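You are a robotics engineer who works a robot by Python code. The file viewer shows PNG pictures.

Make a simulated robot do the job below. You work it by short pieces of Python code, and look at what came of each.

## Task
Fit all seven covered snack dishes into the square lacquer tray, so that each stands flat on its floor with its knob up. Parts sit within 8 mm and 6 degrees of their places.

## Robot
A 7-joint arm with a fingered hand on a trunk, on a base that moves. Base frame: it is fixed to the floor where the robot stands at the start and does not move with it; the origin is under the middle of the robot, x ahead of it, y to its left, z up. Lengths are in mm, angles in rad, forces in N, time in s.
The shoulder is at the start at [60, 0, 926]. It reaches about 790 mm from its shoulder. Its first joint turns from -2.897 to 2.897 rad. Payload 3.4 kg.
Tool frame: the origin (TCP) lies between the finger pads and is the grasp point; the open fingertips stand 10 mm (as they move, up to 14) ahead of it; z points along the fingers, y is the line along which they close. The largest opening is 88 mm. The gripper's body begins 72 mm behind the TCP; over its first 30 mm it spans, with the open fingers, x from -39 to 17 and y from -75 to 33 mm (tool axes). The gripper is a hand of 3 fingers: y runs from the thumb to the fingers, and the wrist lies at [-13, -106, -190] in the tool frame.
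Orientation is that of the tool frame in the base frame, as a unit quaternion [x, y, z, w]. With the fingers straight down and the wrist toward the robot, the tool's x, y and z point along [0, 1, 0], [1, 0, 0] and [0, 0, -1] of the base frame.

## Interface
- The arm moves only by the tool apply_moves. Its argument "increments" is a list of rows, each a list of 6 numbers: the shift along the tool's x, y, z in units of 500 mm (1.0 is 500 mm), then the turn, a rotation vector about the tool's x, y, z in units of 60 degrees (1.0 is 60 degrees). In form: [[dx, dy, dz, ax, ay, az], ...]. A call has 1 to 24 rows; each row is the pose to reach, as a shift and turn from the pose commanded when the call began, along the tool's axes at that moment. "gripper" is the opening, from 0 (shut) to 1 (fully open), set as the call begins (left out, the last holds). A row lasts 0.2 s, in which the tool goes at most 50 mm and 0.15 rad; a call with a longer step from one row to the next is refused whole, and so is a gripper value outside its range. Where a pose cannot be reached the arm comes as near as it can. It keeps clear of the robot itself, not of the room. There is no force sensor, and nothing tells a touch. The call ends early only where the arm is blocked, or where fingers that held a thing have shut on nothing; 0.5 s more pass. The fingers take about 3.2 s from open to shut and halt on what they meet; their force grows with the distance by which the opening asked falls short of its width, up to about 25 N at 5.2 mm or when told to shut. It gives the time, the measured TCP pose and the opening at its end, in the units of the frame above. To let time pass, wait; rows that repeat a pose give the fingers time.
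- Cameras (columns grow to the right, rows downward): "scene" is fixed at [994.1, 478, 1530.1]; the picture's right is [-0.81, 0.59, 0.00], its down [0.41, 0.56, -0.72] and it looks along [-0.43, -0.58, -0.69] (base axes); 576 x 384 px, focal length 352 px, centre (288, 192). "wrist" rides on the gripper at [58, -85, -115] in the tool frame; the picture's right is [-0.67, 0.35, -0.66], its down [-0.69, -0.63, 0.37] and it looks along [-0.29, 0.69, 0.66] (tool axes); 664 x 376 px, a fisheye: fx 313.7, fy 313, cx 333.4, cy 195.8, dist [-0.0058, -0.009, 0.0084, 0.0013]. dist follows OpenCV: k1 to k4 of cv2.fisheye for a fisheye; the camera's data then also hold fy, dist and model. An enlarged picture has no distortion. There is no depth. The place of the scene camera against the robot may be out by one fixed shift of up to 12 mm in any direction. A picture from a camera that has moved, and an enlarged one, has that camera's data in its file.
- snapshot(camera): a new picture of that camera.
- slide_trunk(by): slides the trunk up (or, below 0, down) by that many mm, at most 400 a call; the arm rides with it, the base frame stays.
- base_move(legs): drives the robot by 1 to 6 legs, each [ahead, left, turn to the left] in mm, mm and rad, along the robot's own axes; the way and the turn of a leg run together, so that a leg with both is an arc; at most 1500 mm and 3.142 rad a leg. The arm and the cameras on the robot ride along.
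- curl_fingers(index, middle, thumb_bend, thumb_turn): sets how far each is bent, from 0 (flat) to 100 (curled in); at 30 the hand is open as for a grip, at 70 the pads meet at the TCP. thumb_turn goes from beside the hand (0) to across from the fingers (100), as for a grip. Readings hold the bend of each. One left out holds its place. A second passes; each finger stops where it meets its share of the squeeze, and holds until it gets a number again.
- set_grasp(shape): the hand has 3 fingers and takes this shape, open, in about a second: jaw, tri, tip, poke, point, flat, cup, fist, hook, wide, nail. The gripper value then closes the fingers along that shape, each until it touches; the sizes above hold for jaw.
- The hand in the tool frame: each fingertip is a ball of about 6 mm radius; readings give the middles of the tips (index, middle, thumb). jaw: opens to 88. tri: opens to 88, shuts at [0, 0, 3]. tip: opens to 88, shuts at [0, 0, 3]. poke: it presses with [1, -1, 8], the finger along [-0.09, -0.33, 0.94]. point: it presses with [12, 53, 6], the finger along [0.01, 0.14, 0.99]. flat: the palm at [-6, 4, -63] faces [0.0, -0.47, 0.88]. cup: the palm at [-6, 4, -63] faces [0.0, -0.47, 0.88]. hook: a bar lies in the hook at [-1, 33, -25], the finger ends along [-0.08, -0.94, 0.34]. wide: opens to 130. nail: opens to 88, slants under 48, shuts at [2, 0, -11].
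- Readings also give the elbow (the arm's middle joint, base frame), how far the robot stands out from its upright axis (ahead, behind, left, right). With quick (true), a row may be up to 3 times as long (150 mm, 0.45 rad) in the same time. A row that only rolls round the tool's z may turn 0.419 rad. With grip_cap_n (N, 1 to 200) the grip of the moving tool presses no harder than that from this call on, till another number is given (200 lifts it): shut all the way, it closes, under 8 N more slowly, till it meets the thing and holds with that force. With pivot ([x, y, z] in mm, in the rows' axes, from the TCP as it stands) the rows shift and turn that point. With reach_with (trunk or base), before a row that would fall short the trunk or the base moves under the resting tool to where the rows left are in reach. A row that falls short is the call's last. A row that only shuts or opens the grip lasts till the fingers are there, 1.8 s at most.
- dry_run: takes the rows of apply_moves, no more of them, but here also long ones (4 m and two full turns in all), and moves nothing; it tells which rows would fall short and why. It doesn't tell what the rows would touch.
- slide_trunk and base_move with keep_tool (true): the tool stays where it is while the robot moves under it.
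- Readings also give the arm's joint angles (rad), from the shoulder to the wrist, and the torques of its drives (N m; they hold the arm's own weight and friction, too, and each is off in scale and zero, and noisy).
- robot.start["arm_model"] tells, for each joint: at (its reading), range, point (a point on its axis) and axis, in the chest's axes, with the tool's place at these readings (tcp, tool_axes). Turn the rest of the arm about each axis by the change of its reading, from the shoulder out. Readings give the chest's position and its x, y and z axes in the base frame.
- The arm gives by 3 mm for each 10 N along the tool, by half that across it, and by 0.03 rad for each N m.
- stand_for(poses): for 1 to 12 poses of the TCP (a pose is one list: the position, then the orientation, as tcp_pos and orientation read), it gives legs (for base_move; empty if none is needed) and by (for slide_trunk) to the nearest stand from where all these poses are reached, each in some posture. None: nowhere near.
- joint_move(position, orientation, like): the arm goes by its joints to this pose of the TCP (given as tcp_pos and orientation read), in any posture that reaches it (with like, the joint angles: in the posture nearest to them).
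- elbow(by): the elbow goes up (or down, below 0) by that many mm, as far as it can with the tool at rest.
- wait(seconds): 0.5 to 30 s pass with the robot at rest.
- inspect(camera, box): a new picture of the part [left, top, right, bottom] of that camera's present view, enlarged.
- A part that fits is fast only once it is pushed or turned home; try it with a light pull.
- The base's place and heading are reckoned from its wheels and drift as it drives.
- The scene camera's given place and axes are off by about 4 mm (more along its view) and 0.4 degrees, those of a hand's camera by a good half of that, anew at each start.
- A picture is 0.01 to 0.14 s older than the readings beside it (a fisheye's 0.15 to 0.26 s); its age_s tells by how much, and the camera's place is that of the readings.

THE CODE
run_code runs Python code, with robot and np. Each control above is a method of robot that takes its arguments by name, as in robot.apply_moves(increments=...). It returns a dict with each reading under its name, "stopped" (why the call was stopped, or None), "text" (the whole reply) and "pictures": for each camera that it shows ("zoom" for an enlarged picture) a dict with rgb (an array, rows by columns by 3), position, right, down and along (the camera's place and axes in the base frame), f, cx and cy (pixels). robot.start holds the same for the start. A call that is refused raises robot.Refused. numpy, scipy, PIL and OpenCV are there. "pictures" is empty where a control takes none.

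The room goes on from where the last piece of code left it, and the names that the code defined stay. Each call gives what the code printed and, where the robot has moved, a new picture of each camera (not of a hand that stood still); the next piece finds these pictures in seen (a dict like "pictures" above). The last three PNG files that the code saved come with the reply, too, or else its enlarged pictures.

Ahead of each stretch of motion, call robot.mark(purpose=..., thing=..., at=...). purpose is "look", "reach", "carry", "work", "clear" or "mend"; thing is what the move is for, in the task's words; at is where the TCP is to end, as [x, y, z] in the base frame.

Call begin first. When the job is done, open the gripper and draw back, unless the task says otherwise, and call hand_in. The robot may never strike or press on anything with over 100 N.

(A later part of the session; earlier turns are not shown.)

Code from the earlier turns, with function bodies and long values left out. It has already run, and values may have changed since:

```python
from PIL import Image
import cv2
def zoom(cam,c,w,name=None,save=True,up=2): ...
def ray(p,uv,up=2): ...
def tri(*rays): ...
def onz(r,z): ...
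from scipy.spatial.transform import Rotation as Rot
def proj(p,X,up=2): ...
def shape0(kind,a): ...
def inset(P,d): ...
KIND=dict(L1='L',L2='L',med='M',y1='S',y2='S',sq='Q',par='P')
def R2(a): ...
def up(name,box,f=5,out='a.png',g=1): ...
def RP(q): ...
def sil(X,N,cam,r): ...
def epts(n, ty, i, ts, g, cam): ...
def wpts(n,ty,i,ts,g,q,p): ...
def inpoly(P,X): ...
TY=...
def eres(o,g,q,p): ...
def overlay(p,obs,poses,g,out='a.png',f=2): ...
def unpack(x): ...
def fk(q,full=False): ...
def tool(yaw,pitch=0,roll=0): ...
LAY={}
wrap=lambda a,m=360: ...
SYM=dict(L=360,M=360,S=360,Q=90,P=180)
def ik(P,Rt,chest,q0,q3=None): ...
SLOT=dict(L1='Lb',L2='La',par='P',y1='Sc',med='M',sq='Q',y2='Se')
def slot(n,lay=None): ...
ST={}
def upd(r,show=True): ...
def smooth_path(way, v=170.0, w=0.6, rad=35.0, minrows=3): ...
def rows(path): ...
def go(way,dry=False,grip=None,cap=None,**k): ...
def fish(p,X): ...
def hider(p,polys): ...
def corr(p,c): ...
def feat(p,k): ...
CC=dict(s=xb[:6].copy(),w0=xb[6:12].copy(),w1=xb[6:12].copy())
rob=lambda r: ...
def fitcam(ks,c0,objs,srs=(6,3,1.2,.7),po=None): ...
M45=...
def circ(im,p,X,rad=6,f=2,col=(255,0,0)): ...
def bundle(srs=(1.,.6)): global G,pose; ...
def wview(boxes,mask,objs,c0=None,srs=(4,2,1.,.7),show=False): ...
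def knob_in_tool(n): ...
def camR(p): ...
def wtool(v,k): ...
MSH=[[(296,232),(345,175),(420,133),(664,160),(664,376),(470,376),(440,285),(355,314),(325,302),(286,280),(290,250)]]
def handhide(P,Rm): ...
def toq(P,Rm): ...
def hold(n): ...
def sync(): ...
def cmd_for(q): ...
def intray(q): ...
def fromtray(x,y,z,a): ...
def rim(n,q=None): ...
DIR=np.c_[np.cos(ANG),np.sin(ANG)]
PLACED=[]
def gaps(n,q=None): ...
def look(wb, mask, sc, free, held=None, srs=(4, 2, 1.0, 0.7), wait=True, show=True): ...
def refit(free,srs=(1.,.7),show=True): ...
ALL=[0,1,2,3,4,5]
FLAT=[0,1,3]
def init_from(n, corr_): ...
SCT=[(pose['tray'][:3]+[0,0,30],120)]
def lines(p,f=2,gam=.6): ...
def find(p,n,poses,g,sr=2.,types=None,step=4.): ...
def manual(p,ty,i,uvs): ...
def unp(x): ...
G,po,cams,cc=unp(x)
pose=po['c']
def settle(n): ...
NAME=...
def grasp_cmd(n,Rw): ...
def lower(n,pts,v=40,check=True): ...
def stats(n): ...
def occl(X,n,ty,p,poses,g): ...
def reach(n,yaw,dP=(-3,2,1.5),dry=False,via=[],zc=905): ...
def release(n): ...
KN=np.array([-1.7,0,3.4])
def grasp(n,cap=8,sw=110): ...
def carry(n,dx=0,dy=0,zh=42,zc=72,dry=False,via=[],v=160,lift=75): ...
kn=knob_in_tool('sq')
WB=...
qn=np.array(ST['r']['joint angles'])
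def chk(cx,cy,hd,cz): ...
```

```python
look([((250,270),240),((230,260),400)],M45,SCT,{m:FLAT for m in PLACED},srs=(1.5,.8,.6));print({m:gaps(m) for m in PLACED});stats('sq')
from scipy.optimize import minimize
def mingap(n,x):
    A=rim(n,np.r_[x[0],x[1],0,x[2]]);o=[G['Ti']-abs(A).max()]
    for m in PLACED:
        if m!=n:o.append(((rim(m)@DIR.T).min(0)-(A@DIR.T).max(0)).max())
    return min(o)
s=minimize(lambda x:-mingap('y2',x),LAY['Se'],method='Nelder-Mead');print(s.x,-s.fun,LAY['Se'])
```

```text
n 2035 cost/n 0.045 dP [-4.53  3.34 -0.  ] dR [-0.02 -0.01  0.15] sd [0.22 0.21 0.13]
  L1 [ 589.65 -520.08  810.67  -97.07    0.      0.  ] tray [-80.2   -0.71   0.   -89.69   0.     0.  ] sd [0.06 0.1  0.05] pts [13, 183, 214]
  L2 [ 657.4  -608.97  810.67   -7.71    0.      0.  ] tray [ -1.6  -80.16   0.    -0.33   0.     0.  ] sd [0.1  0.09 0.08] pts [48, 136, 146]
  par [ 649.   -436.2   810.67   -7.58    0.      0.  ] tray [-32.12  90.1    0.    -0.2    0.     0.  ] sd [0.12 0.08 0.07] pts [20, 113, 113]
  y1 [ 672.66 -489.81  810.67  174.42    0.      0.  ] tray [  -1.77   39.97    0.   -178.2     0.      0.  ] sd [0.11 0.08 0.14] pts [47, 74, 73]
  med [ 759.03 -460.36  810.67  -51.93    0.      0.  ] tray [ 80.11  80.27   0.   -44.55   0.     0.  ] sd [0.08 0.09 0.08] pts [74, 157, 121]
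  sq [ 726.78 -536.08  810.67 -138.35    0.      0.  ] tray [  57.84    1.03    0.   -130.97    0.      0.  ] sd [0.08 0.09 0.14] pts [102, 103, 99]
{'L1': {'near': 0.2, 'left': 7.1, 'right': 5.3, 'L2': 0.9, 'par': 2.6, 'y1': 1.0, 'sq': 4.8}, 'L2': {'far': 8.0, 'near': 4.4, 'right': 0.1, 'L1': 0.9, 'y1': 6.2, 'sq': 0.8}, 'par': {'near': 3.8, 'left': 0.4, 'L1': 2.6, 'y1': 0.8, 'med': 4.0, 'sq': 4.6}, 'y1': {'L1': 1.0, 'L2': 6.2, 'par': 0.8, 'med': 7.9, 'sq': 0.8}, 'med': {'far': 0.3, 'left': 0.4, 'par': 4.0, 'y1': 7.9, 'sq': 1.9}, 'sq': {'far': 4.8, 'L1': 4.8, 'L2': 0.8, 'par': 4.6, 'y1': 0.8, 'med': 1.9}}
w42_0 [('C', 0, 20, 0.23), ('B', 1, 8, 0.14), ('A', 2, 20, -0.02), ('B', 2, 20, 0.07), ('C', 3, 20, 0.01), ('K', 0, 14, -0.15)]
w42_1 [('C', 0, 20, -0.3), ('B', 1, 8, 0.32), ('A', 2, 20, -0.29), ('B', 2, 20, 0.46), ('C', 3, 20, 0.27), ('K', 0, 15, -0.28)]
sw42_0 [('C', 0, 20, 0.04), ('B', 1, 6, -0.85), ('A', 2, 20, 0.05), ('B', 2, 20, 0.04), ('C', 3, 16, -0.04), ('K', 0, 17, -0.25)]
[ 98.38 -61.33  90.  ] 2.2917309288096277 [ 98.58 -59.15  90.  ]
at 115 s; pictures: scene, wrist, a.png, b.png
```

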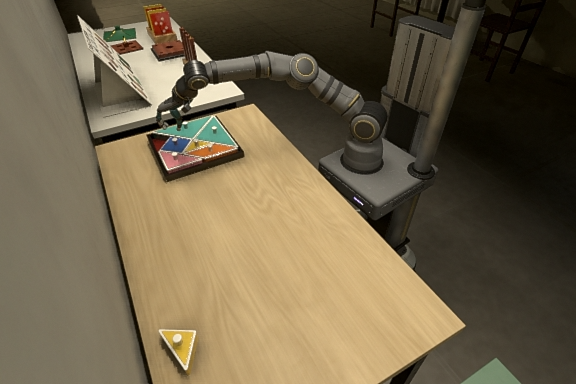

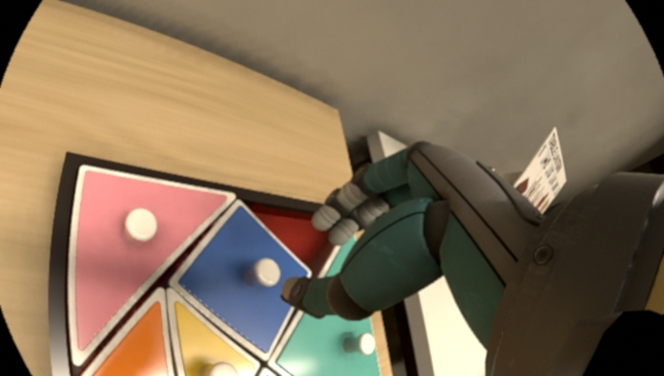

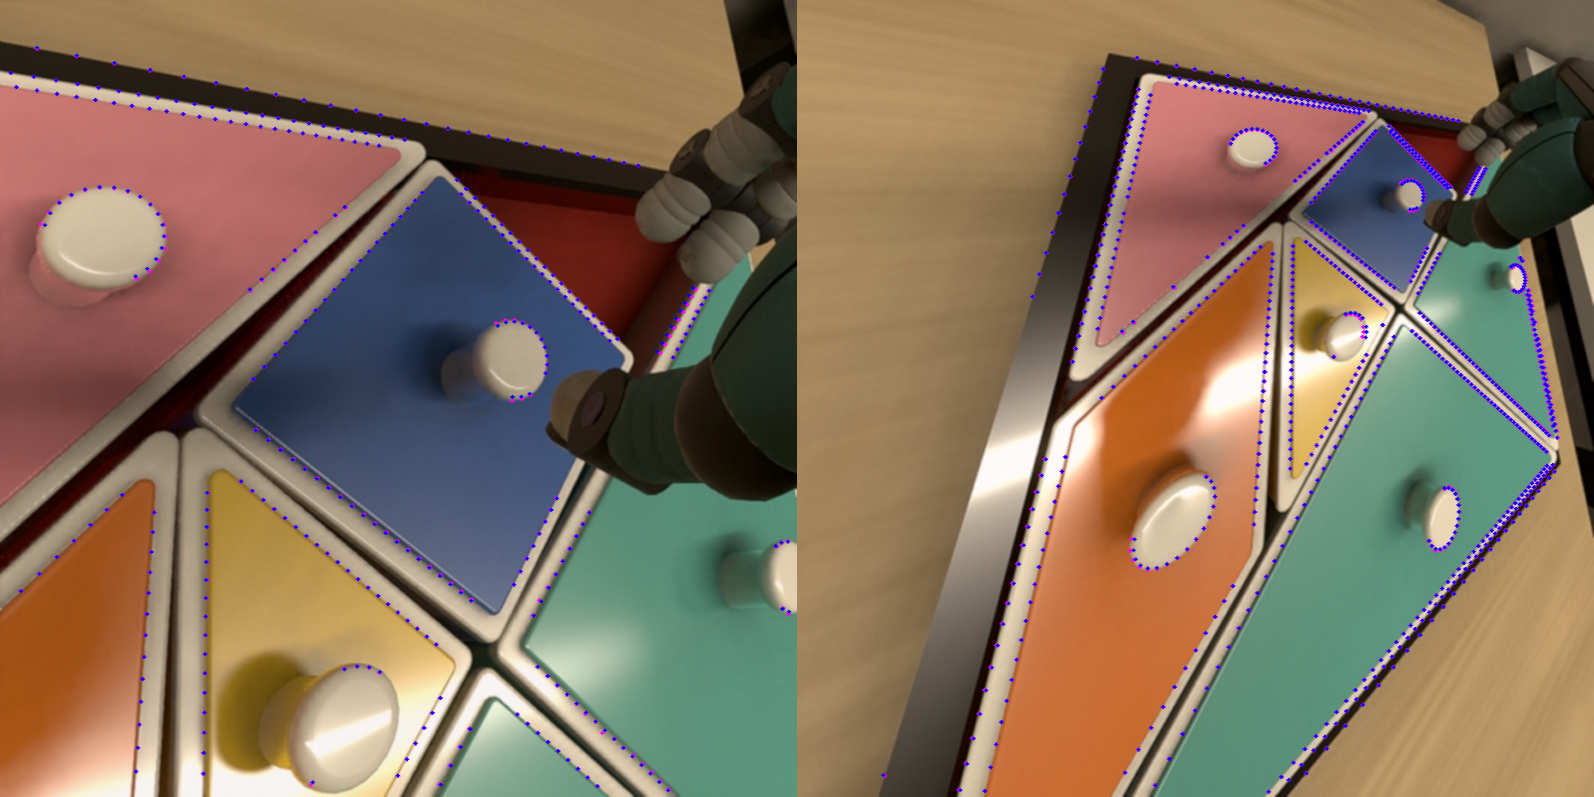

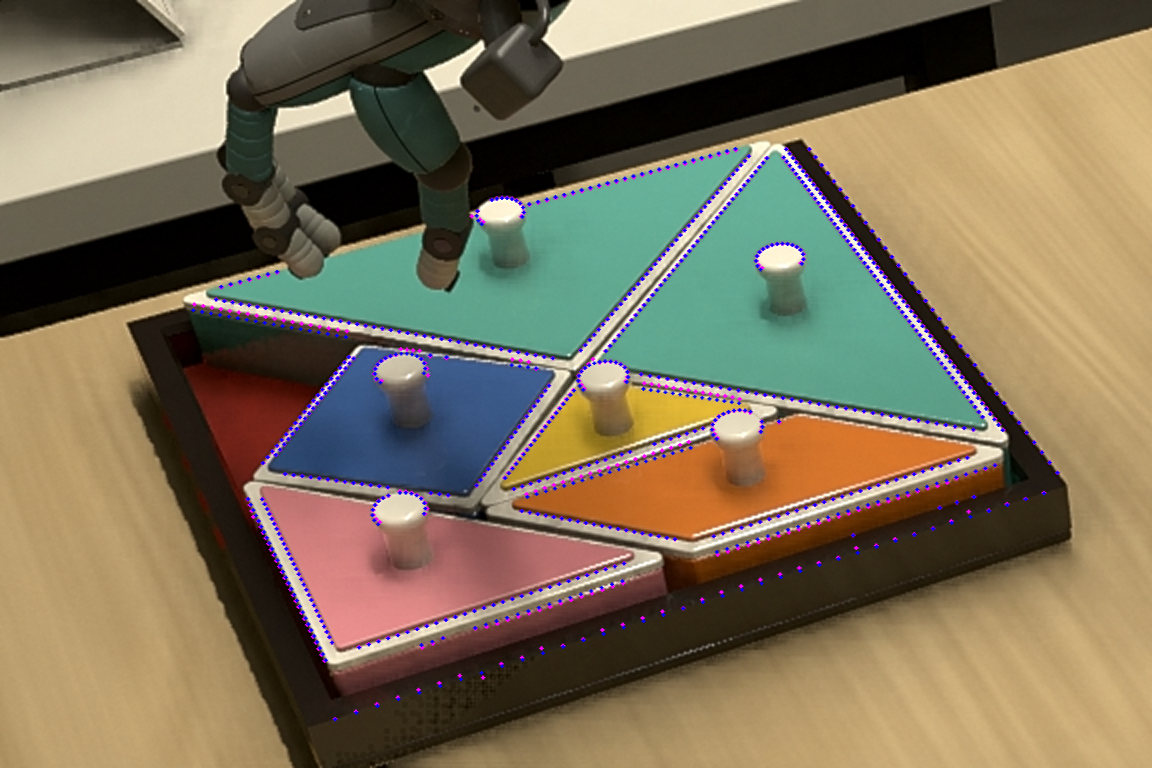

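```python
robot.mark(purpose='reach',thing=NAME['y2'],at=[992,93,847])
r=upd(robot.slide_trunk(by=175,keep_tool=True));print(r['text'])
p=corr(zoom('scene',(375,170),210,'s_box'),CC['s'])
```

```text
{'stopped': None, 't': 118.0, 'tcp_pos': [732.7, -537.1, 908.9], 'orientation': [0.929, 0.368, -0.008, 0.037], 'grip_width': 32.5, 'fingertips': [[4.4, 21.7, 2.4], [-9.8, 22.1, 2.4], [0.1, -22.4, 3.0]], 'joint angles': [-2.126, -1.101, -2.381, 1.154, -1.403, 0.649, 0.981], 'robot x, y, heading': [157.8, -167.4, -0.009], 'chest position': [162.1, -162.3, 1098.7]}
t: 118.0
tcp_pos: [732.7, -537.1, 908.9]
orientation: [0.929, 0.368, -0.008, 0.037]
grip_width: 32.5
shape: jaw
bend: [56.0, 55.0, 56.0, 100.0]
fingertips: [[4.4, 21.7, 2.4], [-9.8, 22.1, 2.4], [0.1, -22.4, 3.0]]
joint angles: [-2.126, -1.101, -2.381, 1.154, -1.403, 0.649, 0.981]
joint torques: [0.56, 12.16, 4.21, -3.35, -0.21, -0.2, 0.07]
elbow: [367.9, -355.7, 1194.5]
trunk travel left (down, up): [-574.0, 16.0]
robot x, y, heading: [157.8, -167.4, -0.009]
stands out: [611.0, 259.0, 262.0, 420.0]
chest position: [162.1, -162.3, 1098.7]
chest axes: [[1.0, -0.0032, 0.0001], [0.0032, 1.0, 0.0002], [-0.0001, -0.0002, 1.0]]
at 118 s; pictures: scene, wrist, s_box.png
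```

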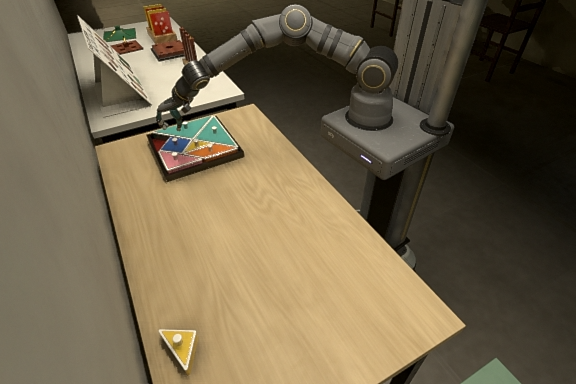

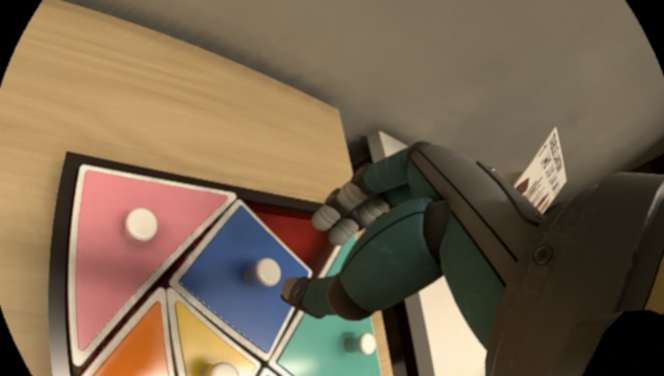

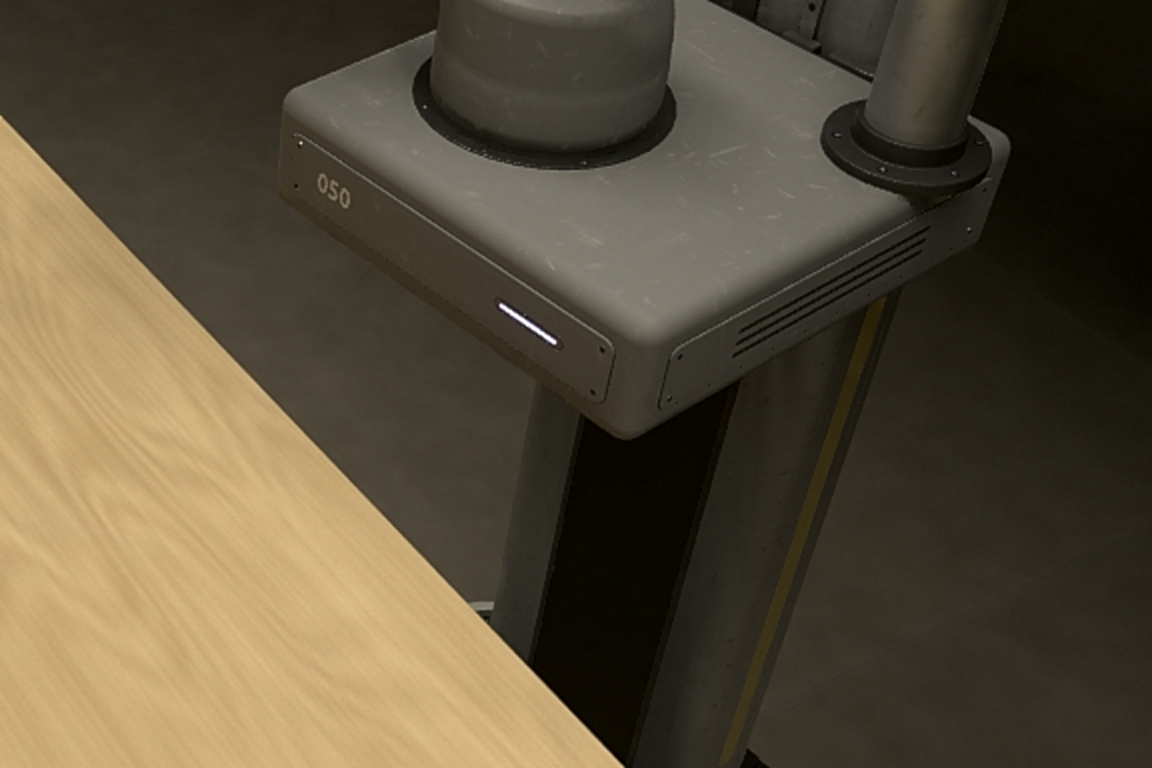

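```python
top=onz(ray(p,(640,340)),1098.7-153-4);o,d=ray(p,(625,440));sb=np.linalg.norm(top[:2]-o[:2])/np.linalg.norm(d[:2]);bot=o+d*(sb+10);print(top,bot)
if bot[2]>853:
    r=upd(robot.base_move(legs=[[190,14,0.42]],keep_tool=True));print(r['text'])
    ST['cP'],ST['cR']=ST['P'].copy(),ST['R'].copy()
    look([((230,260),400)],M45,SCT,{},srs=(10,5,2.5,1.2,.7))
```

```text
[346.23  23.11 941.7 ] [337.67  21.94 872.12]
{'stopped': None, 't': 122.6, 'tcp_pos': [742.0, -531.9, 908.6], 'orientation': [0.927, 0.372, -0.007, 0.037], 'grip_width': 32.5, 'fingertips': [[4.4, 21.7, 2.4], [-9.8, 22.1, 2.4], [0.1, -22.4, 3.0]], 'joint angles': [-1.232, -0.829, -2.454, 1.621, -1.314, 0.304, 0.827], 'robot x, y, heading': [353.0, -109.7, 0.422], 'chest position': [348.8, -110.0, 1100.2]}
t: 122.6
tcp_pos: [742.0, -531.9, 908.6]
orientation: [0.927, 0.372, -0.007, 0.037]
grip_width: 32.5
shape: jaw
bend: [56.0, 55.0, 56.0, 100.0]
fingertips: [[4.4, 21.7, 2.4], [-9.8, 22.1, 2.4], [0.1, -22.4, 3.0]]
joint angles: [-1.232, -0.829, -2.454, 1.621, -1.314, 0.304, 0.827]
joint torques: [0.57, 10.19, 3.59, -3.34, -0.12, -0.28, 0.04]
elbow: [445.2, -287.7, 1256.1]
trunk travel left (down, up): [-574.0, 16.0]
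robot x, y, heading: [353.0, -109.7, 0.422]
stands out: [276.0, 263.0, 278.0, 600.0]
chest position: [348.8, -110.0, 1100.2]
chest axes: [[0.9103, 0.4139, 0.0009], [-0.4139, 0.9103, 0.0004], [-0.0007, -0.0008, 1.0]]
n 1656 cost/n 0.048 dP [-7.99  3.65  0.11] dR [ 0.05  0.16 -0.15] sd [0.23 0.21 0.13]
at 123 s; pictures: scene, wrist, a.png, b.png
```

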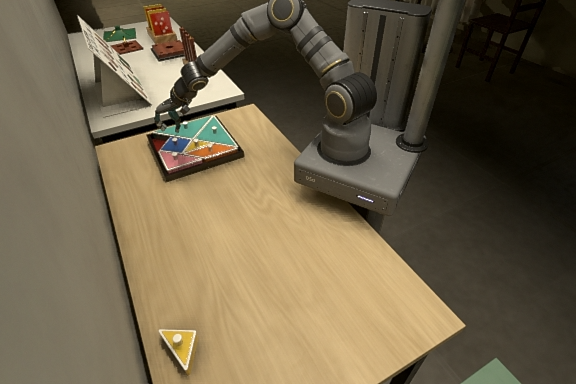

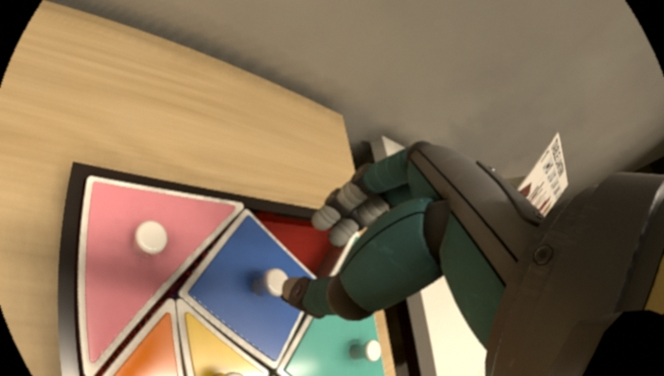

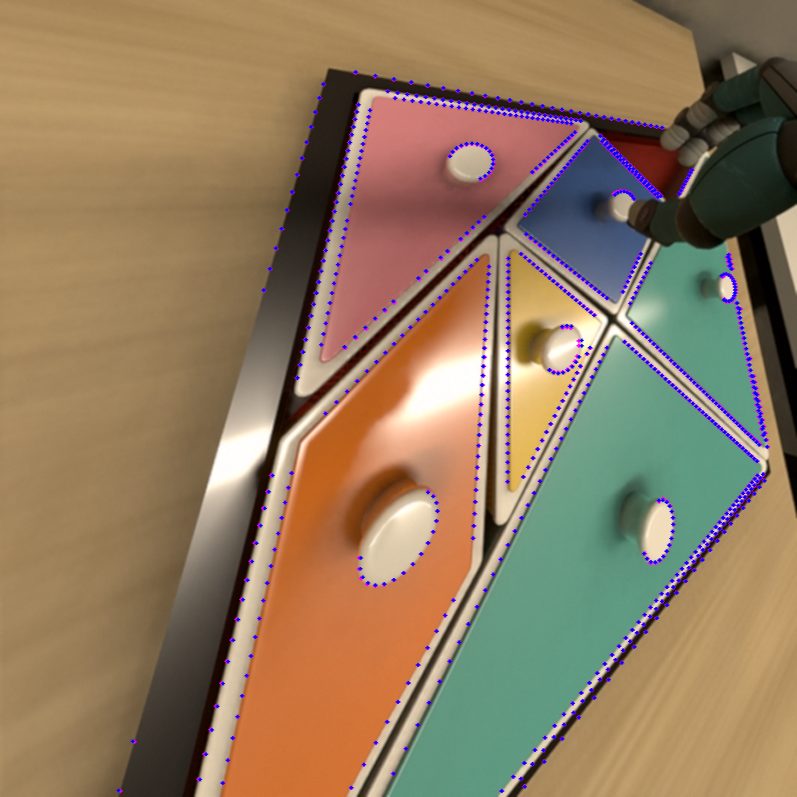

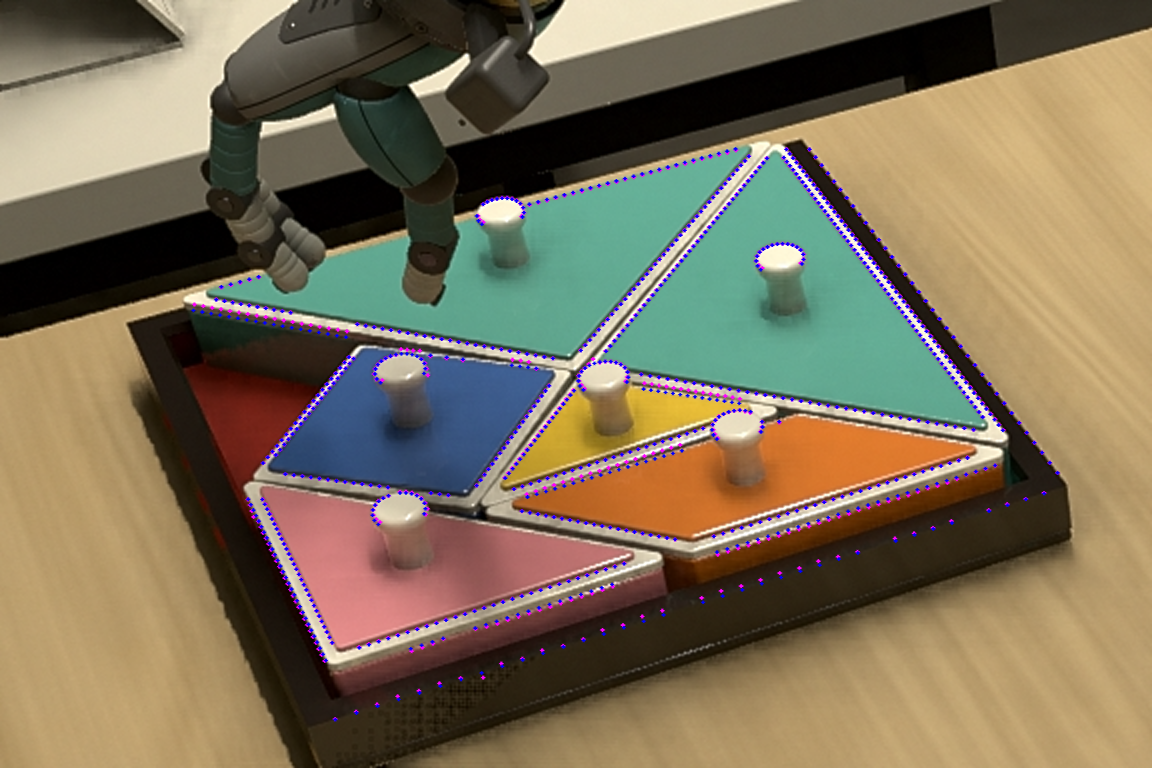

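```python
ST['dP']=np.array([-7.5,1.5,.5]);ST['dR']=np.eye(3);P,Rm=grasp_cmd('y2',tool(-12,4,-2))
way=[(np.r_[P[:2],908],Rm),(P+[0,0,24],Rm)]
txt=robot.dry_run(increments=rows(smooth_path([(ST['cP'],ST['cR'])]+way,v=190,rad=40)))['text'];print(txt)
if 'every row is in reach' in txt:
    robot.mark(purpose='reach',thing=NAME['y2'],at=P.tolist())
    go(way,v=190,rad=40)
    look([((280,260),240)],M45,[(pose['y2'][:3]+[0,0,40],150)],{},srs=(6,3,1.5,.7));print(knob_in_tool('y2'))
```

```text
every row is in reach
fingertips at the last pose, as now bent (base frame): [[1019.0, 94.0, 869.0], [1016.0, 80.0, 870.0], [975.0, 98.0, 866.0]]
{'stopped': None, 't': 128.3, 'tcp_pos': [997.0, 94.8, 869.7], 'orientation': [0.778, 0.627, 0.006, 0.038], 'grip_width': 32.5, 'fingertips': [[4.4, 21.7, 2.4], [-9.8, 22.1, 2.4], [0.1, -22.4, 3.0]], 'joint angles': [-2.585, -1.307, -2.131, 1.154, -1.847, 0.993, 1.421], 'robot x, y, heading': [352.9, -109.8, 0.422], 'chest position': [349.8, -107.8, 1099.8]}
n 125 cost/n 0.026 dP [-12.     1.64   3.71] dR [ 0.05 -0.   -0.21] sd [0.96 1.34 0.98]
[ 0.04  2.54 30.81]
at 129 s; pictures: scene, wrist, a.png, b.png
```

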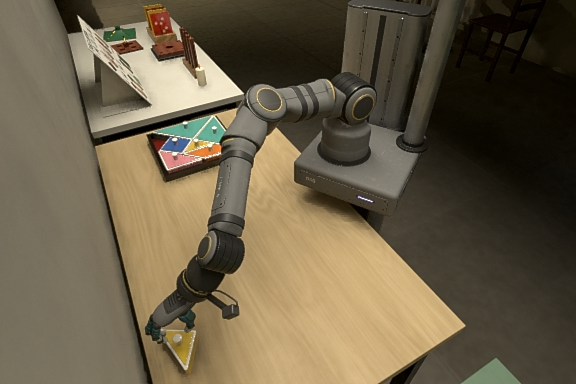

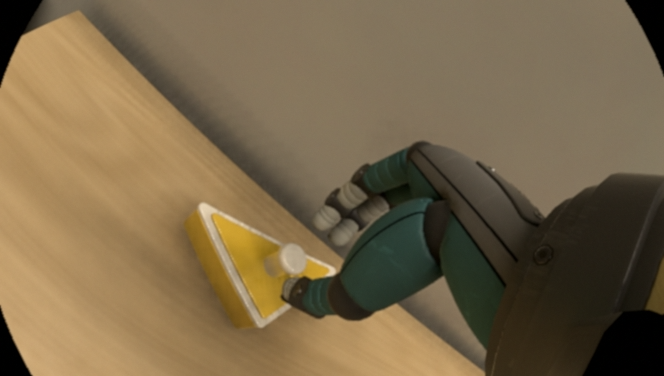

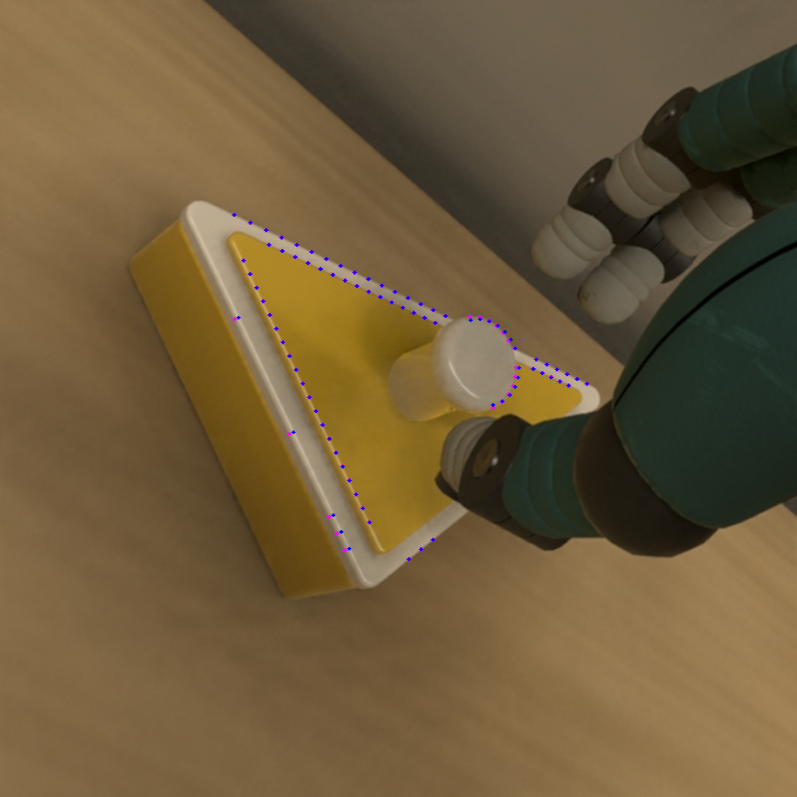

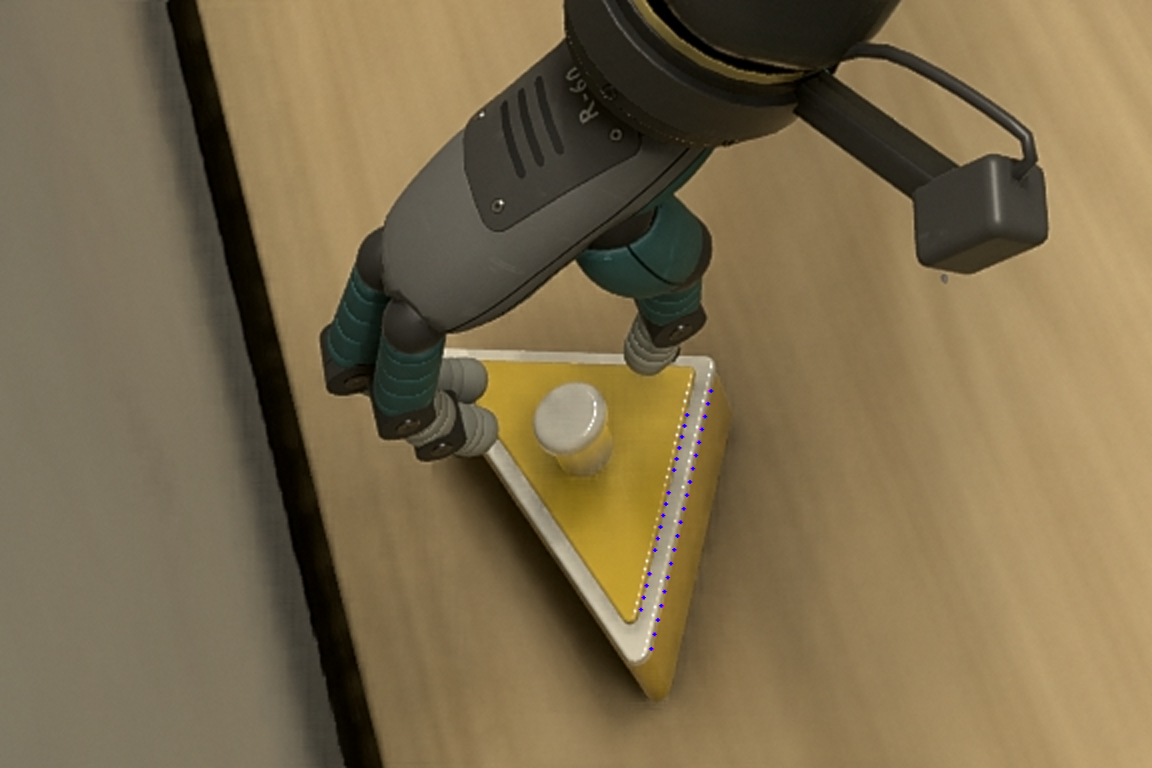

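```python
tp=np.array(ST['r']['fingertips']);psn=ST['cm'][ST['kk'][0]]
print(proj(psn,ST['Pw']+tp@ST['Rw'].T,2));stats('y2')
Pp=ST['cP']+ST['dP'];d=pose['y2'][:3]+[0,0,35]-ST['cm'][ST['ks'][0]]['position'];d/=np.linalg.norm(d)
obs=np.array([(471,429),(462,381),(652,347)])
for s_ in (0,2,4,6): print(s_,(proj(psn,ST['Pw']+d*s_+tp@ST['Rw'].T,2)-obs).mean(0),ST['dP']+d*s_)
pz=corr(zoom('scene',(172,335),72,'s3',save=False),CC['s'])
im=circ(overlay(pz,[],pose,G,None,2),pz,ST['Pw']+tp@ST['Rw'].T);Image.fromarray(circ(im,pz,ST['Pw']+d*4+tp@ST['Rw'].T,col=(0,0,255))).save('c.png')
```

```text
[[485.05 428.35]
 [473.02 376.28]
 [663.38 347.92]]
w44_0 [('A', 0, 22, 0.04), ('B', 0, 20, -0.05), ('C', 1, 20, 0.01), ('D', 1, 5, -0.86), ('A', 2, 3, -0.02), ('K', 0, 13, 0.17)]
sw44_0 [('C', 1, 16, 0.04), ('D', 1, 20, -0.0)]
0 [12.15 -1.48] [-12.     1.64   3.71]
2 [8.82 0.66] [-11.12   0.76   2.15]
4 [5.5 2.8] [-10.23  -0.12   0.59]
6 [2.19 4.92] [-9.35 -1.   -0.97]
at 129 s; pictures: c.png
```

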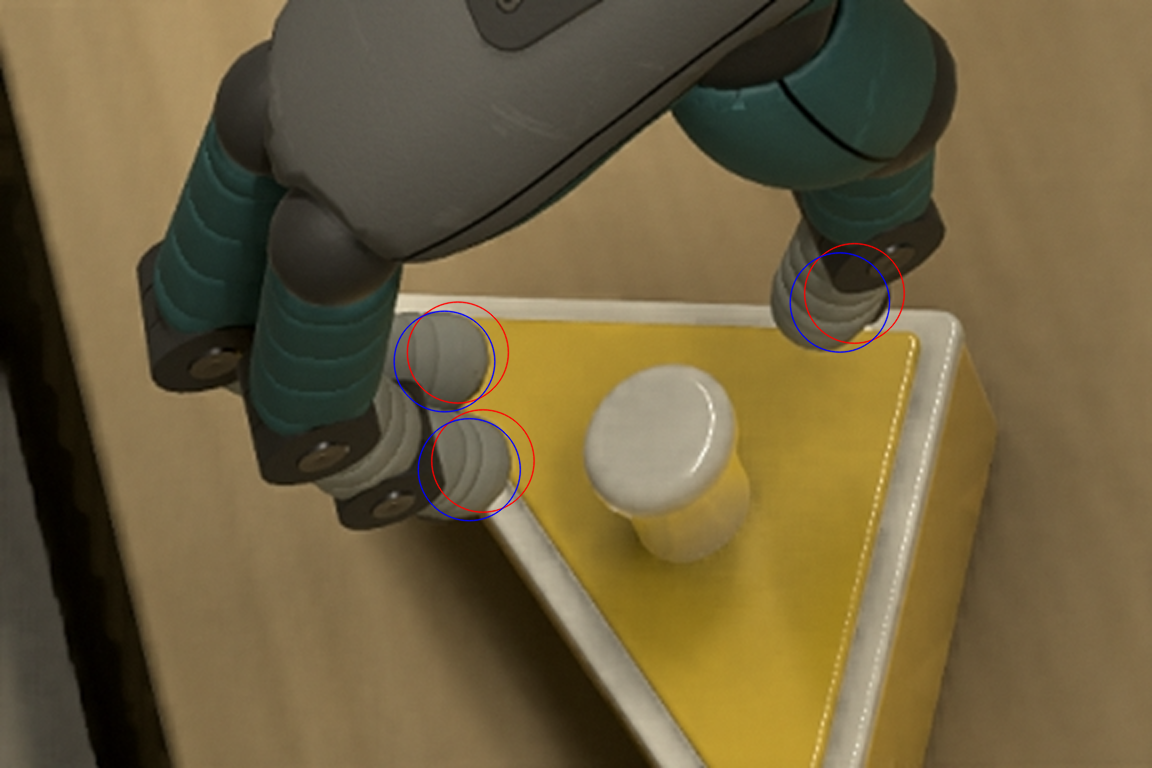

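```python
ST['dP']=np.array([-9.5,-.5,.3])
P,Rm=grasp_cmd('y2',ST['Rw']);go([(P+[0,0,10],Rm),(P,Rm)],v=60)
upd(robot.apply_moves(increments=[[0]*6],gripper=0,grip_cap_n=8))
dP0,dR0=ST['dP'].copy(),ST['dR'].copy()
look([((280,260),240)],MSH,[(pose['y2'][:3]+[0,0,30],110)],{'y2':ALL},srs=(3,1.5,.7));hold('y2');print(knob_in_tool('y2'),ST['r']['fingertips'],ST['r']['grip_width'])
```

```text
{'stopped': None, 't': 129.9, 'tcp_pos': [998.6, 96.3, 847.3], 'orientation': [0.777, 0.628, 0.006, 0.038], 'grip_width': 32.5, 'fingertips': [[4.4, 21.7, 2.4], [-9.8, 22.1, 2.4], [0.1, -22.4, 3.0]], 'joint angles': [-2.608, -1.356, -2.155, 1.117, -1.876, 0.967, 1.44], 'robot x, y, heading': [352.9, -109.8, 0.422], 'chest position': [349.9, -107.8, 1099.8]}
{'stopped': None, 't': 131.9, 'tcp_pos': [998.7, 96.5, 846.8], 'orientation': [0.778, 0.627, 0.006, 0.038], 'grip_width': 7.6, 'fingertips': [[4.9, 11.1, 3.1], [-8.8, 7.7, 3.4], [0.9, -10.0, 3.1]], 'joint angles': [-2.609, -1.358, -2.155, 1.115, -1.876, 0.967, 1.44], 'robot x, y, heading': [352.9, -109.8, 0.422], 'chest position': [349.9, -107.8, 1099.8]}
n 107 cost/n 0.011 dP [-12.33   0.55   2.29] dR [ 0.04  0.07 -0.18] sd [1.24 1.88 2.6 ]
  y2 [988.58  91.03 801.39  97.12  -0.15   0.35] tray [236.94 656.57  -9.28 104.5   -0.19   0.33] sd [0.58 1.45 2.51 0.55 1.14 0.95] pts [56, 39]
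[-3.18  3.74  7.41] [[4.9, 11.1, 3.1], [-9.8, 7.7, 2.8], [-0.1, -9.2, 2.3]] 7.9
at 132 s; pictures: scene, wrist, a.png, b.png
```

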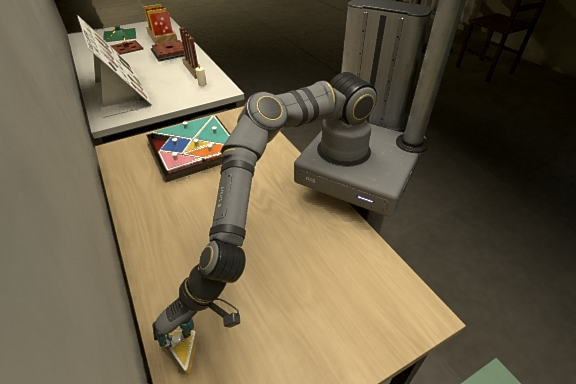

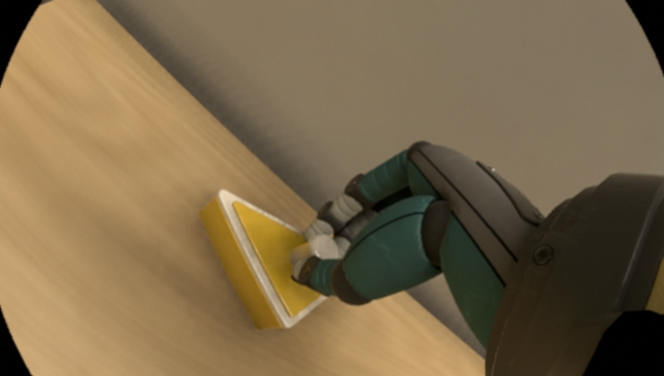

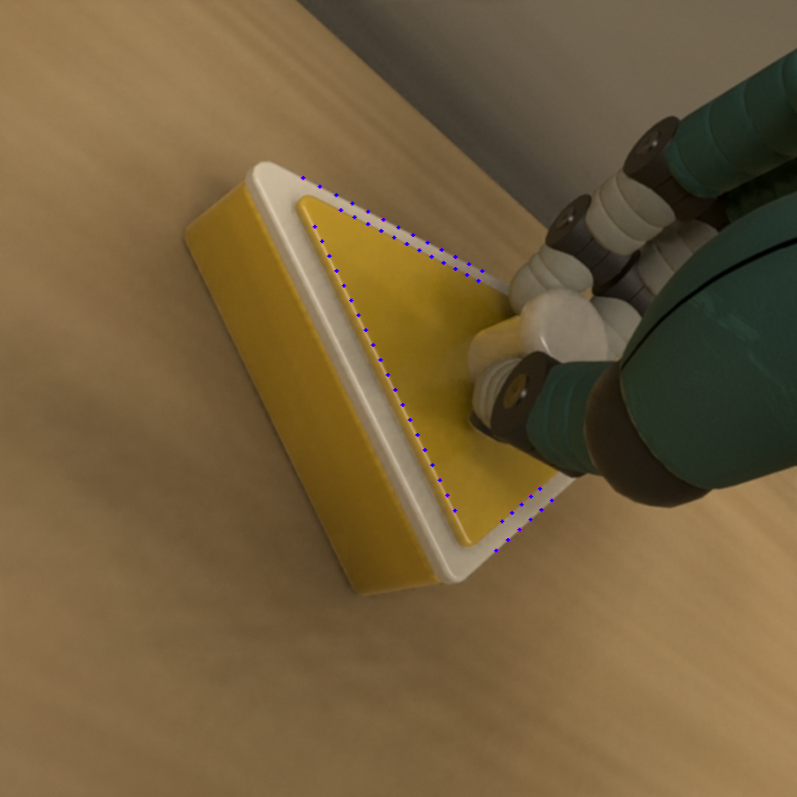

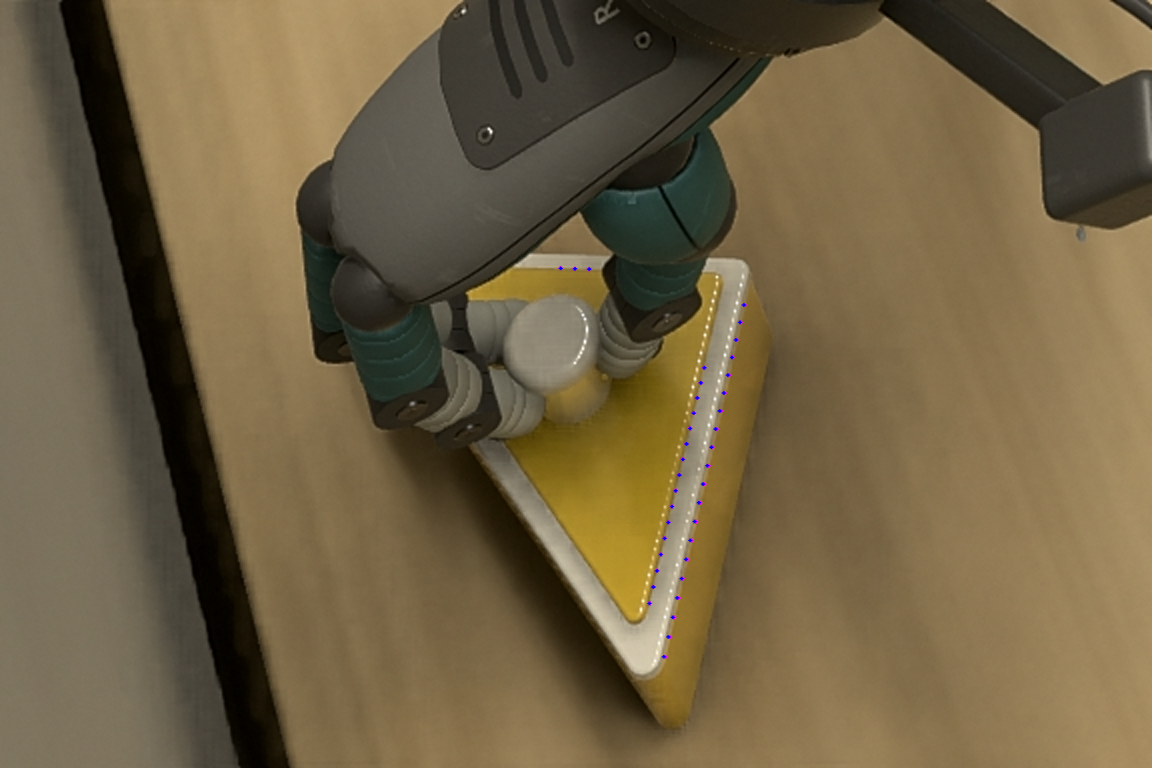

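```python
_feat2=feat
def feat(p,k):
    if k=='open':
        if 'Fopen' not in p:
            m=_feat2(p,'min');p['Fopen']=cv2.morphologyEx(m,cv2.MORPH_OPEN,cv2.getStructuringElement(cv2.MORPH_ELLIPSE,(5,5))) if 'mask' in p else m
        return p['Fopen']
    return _feat2(p,k)
TY['C']=('open',1,20,1)
ST['dP'],ST['dR']=dP0,dR0;pose['y2']=np.array([987.9,92.3,803.08,97,0,0])
look([((280,260),240)],MSH,[(pose['y2'][:3]+[0,0,30],110)],{'y2':ALL},srs=(1.2,.7),wait=False,show=False);hold('y2');print(knob_in_tool('y2'));stats('y2')
if abs(knob_in_tool('y2')-KN).max()>2.5: ST['hP']=np.array([-1,.8,3.2])-ST['hR']@[0,0,41.3]
ST['dP']=np.array([-8,3.7,.3]);ST['dR']=np.eye(3)
if carry('y2',0,-2.2,zh=43,zc=72):
    WB=[((280,260),240),((200,260),380)];SC2=[(fromtray(80,-50,45,0)[:3],84)]
    look(WB,MSH,SC2,{'y2':ALL},held='y2',srs=(6,3,1.5,.7));print(ST['r']['fingertips'],gaps('y2'));stats('y2')
```

```text
n 132 cost/n 0.01 dP [-9.07 -2.22  0.77] dR [-0.02  0.01 -0.15] sd [1.19 1.85 2.59]
  y2 [988.79  92.28 803.66  97.18  -0.07   0.13] tray [236.98 657.84  -7.01 104.56  -0.09   0.12] sd [0.57 1.44 2.51 0.49 1.01 0.94] pts [80, 40]
[-0.02  0.19  3.25]
w46_0 [('A', 0, 14, 0.07), ('B', 0, 13, -0.08), ('C', 1, 20, 0.01), ('D', 1, 20, -0.11), ('A', 2, 7, -0.01), ('B', 2, 6, 0.02)]
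sw46_0 [('C', 1, 17, 0.0), ('D', 1, 20, -0.22), ('B', 2, 3, -0.01)]
every row is in reach
fingertips at the last pose, as now bent (base frame): [[779.0, -606.0, 895.0], [770.0, -618.0, 896.0], [758.0, -601.0, 895.0]]
{'stopped': None, 't': 138.2, 'tcp_pos': [767.7, -604.6, 898.5], 'orientation': [0.85, 0.525, 0.004, 0.04], 'grip_width': 6.7, 'fingertips': [[4.9, 11.1, 3.1], [-8.8, 7.8, 3.7], [-0.3, -9.7, 3.5]], 'joint angles': [-1.162, -1.363, -2.016, 0.976, -0.951, 0.632, -0.337], 'robot x, y, heading': [352.9, -109.8, 0.422], 'chest position': [348.4, -109.9, 1100.6]}
n 1178 cost/n 0.036 dP [-7.1   4.99  0.81] dR [0.06 0.15 0.03] sd [0.21 0.18 0.09]
  y2 [ 760.63 -602.23  854.2    83.53   -0.54   -0.39] tray [ 99.91 -60.22  43.53  90.91  -0.49  -0.46] sd [0.42 0.42 0.27 0.35 0.5  0.65] pts [71, 71, 61]
[[4.9, 11.1, 3.1], [-8.8, 7.8, 3.7], [-0.3, -9.7, 3.5]] {'far': -0.1, 'right': 5.4, 'L2': 3.8, 'med': 12.7, 'sq': 2.9}
w47_0 [('A', 0, 10, 0.12), ('B', 0, 13, -0.1), ('C', 1, 20, 0.02), ('D', 1, 18, -0.09), ('A', 2, 4, -0.02), ('B', 2, 6, 0.05)]
w47_1 [('A', 0, 10, 0.06), ('B', 0, 13, -0.01), ('C', 1, 20, 0.02), ('D', 1, 18, -0.25), ('A', 2, 4, -0.35), ('B', 2, 6, 0.08)]
sw47_0 [('C', 0, 14, 0.02), ('D', 0, 16, -0.01), ('C', 1, 20, -0.04), ('D', 1, 11, 0.01)]
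at 139 s; pictures: scene, wrist, a.png, b.png
```

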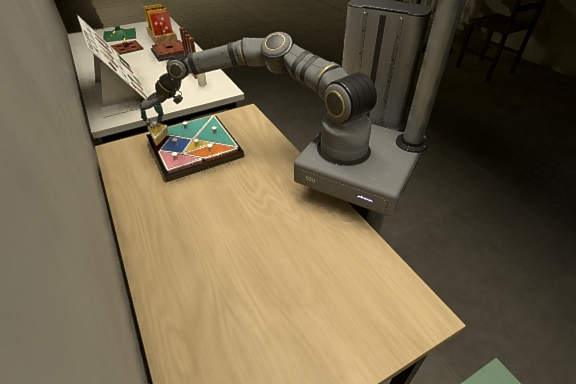

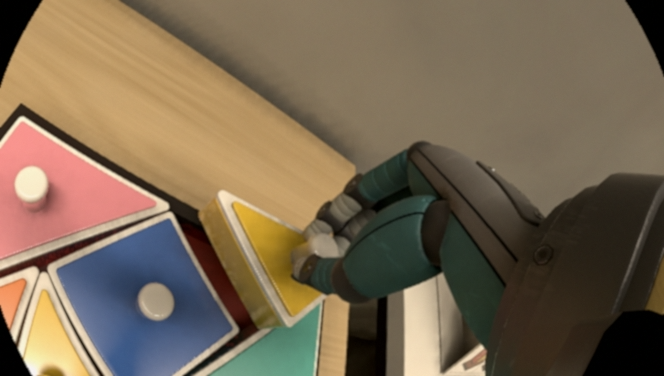

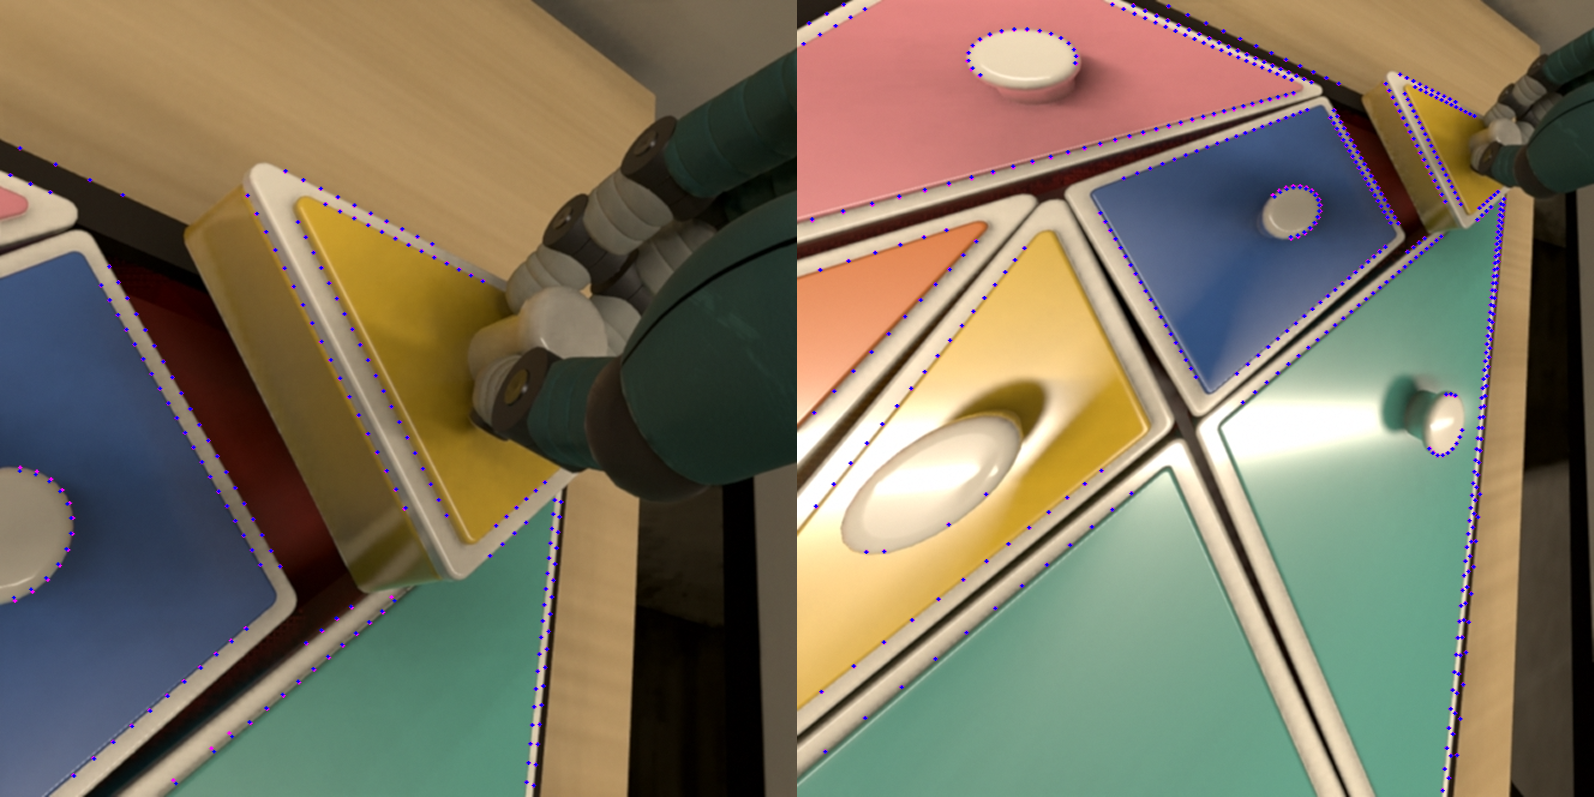

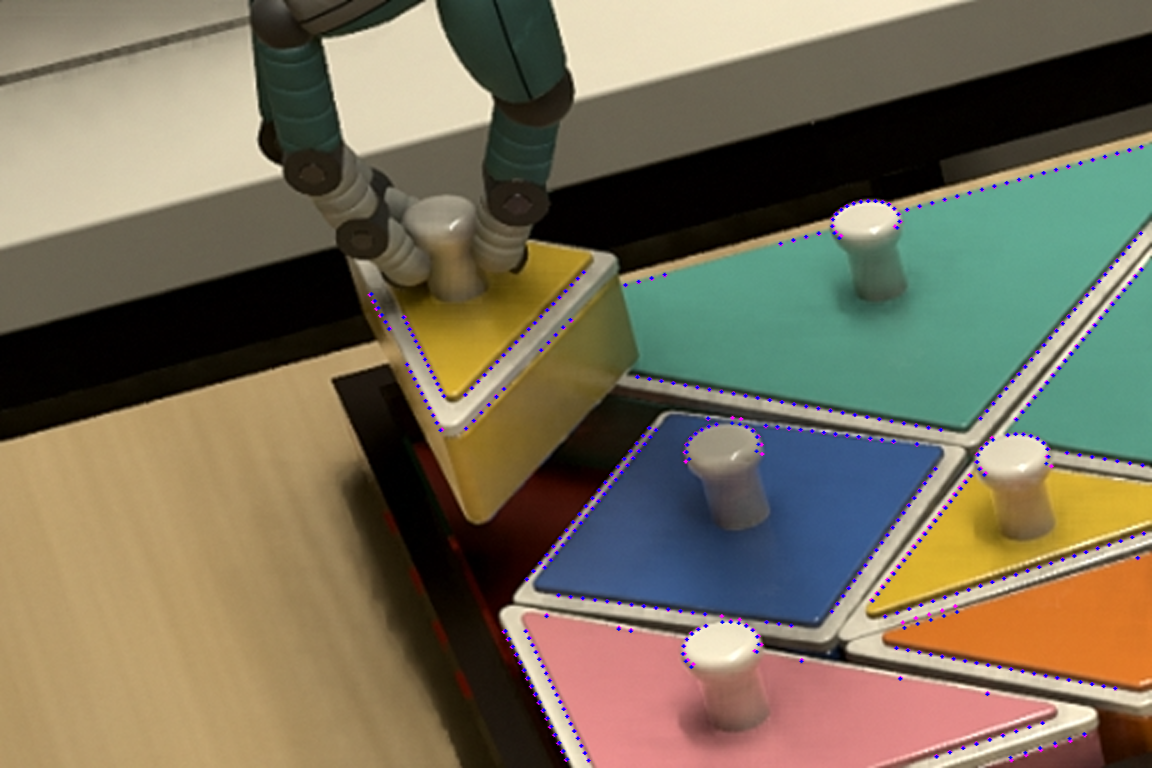

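```python
hold('y2');a=LAY['Se'][2]
txt=robot.dry_run(increments=rows(smooth_path([(ST['cP'],ST['cR']),cmd_for(fromtray(100,-61.3,21,a)),cmd_for(fromtray(98.4,-61.3,-2,a))],v=40)))['text'];print(txt)
if 'every row is in reach' in txt:
    lower('y2',[(100.3,-61.3,34),(99.6,-61.3,21)])
    look(WB,MSH,SC2,{'y2':ALL},held='y2',srs=(2.5,1.2,.7));print(ST['r']['fingertips'],gaps('y2'));stats('y2')
```

```text
every row is in reach
fingertips at the last pose, as now bent (base frame): [[778.0, -608.0, 850.0], [769.0, -619.0, 850.0], [757.0, -602.0, 849.0]]
(100.3, -61.3, 34) {'far': 0.4, 'right': 4.1, 'L2': 3.7, 'med': 14.0, 'sq': 3.6}
(99.6, -61.3, 21) {'far': 1.1, 'right': 4.1, 'L2': 3.2, 'med': 14.0, 'sq': 3.1}
{'stopped': None, 't': 140.0, 'tcp_pos': [767.8, -608.0, 875.3], 'orientation': [0.855, 0.518, 0.003, 0.034], 'grip_width': 6.8, 'fingertips': [[3.8, 9.2, 3.1], [-8.8, 7.8, 3.7], [-0.3, -9.7, 3.5]], 'joint angles': [-1.183, -1.407, -2.039, 0.942, -0.962, 0.611, -0.332], 'robot x, y, heading': [352.9, -109.8, 0.422], 'chest position': [348.4, -109.9, 1100.6]}
n 1139 cost/n 0.036 dP [-8.01  4.49  0.67] dR [-0.06  0.24 -0.16] sd [0.18 0.17 0.11]
  y2 [ 759.21 -603.96  831.52   81.43   -0.09   -0.26] tray [ 98.72 -62.12  20.86  88.81  -0.05  -0.27] sd [0.39 0.39 0.28 0.36 0.52 0.59] pts [70, 69, 66]
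[[3.8, 9.2, 3.1], [-8.8, 7.8, 3.7], [-0.3, -9.7, 3.5]] {'far': 0.9, 'right': 2.9, 'L2': 1.5, 'sq': 2.7}
w48_0 [('A', 0, 12, 0.1), ('B', 0, 13, -0.08), ('C', 1, 20, -0.0), ('D', 1, 19, -0.11), ('B', 2, 6, -0.0)]
w48_1 [('A', 0, 11, 0.01), ('B', 0, 13, 0.0), ('C', 1, 20, -0.0), ('D', 1, 19, -0.26), ('B', 2, 6, -0.0)]
sw48_0 [('C', 0, 13, 0.01), ('D', 0, 17, -0.37), ('C', 1, 20, 0.01), ('D', 1, 16, 0.13)]
at 141 s; pictures: scene, wrist, a.png, b.png
```

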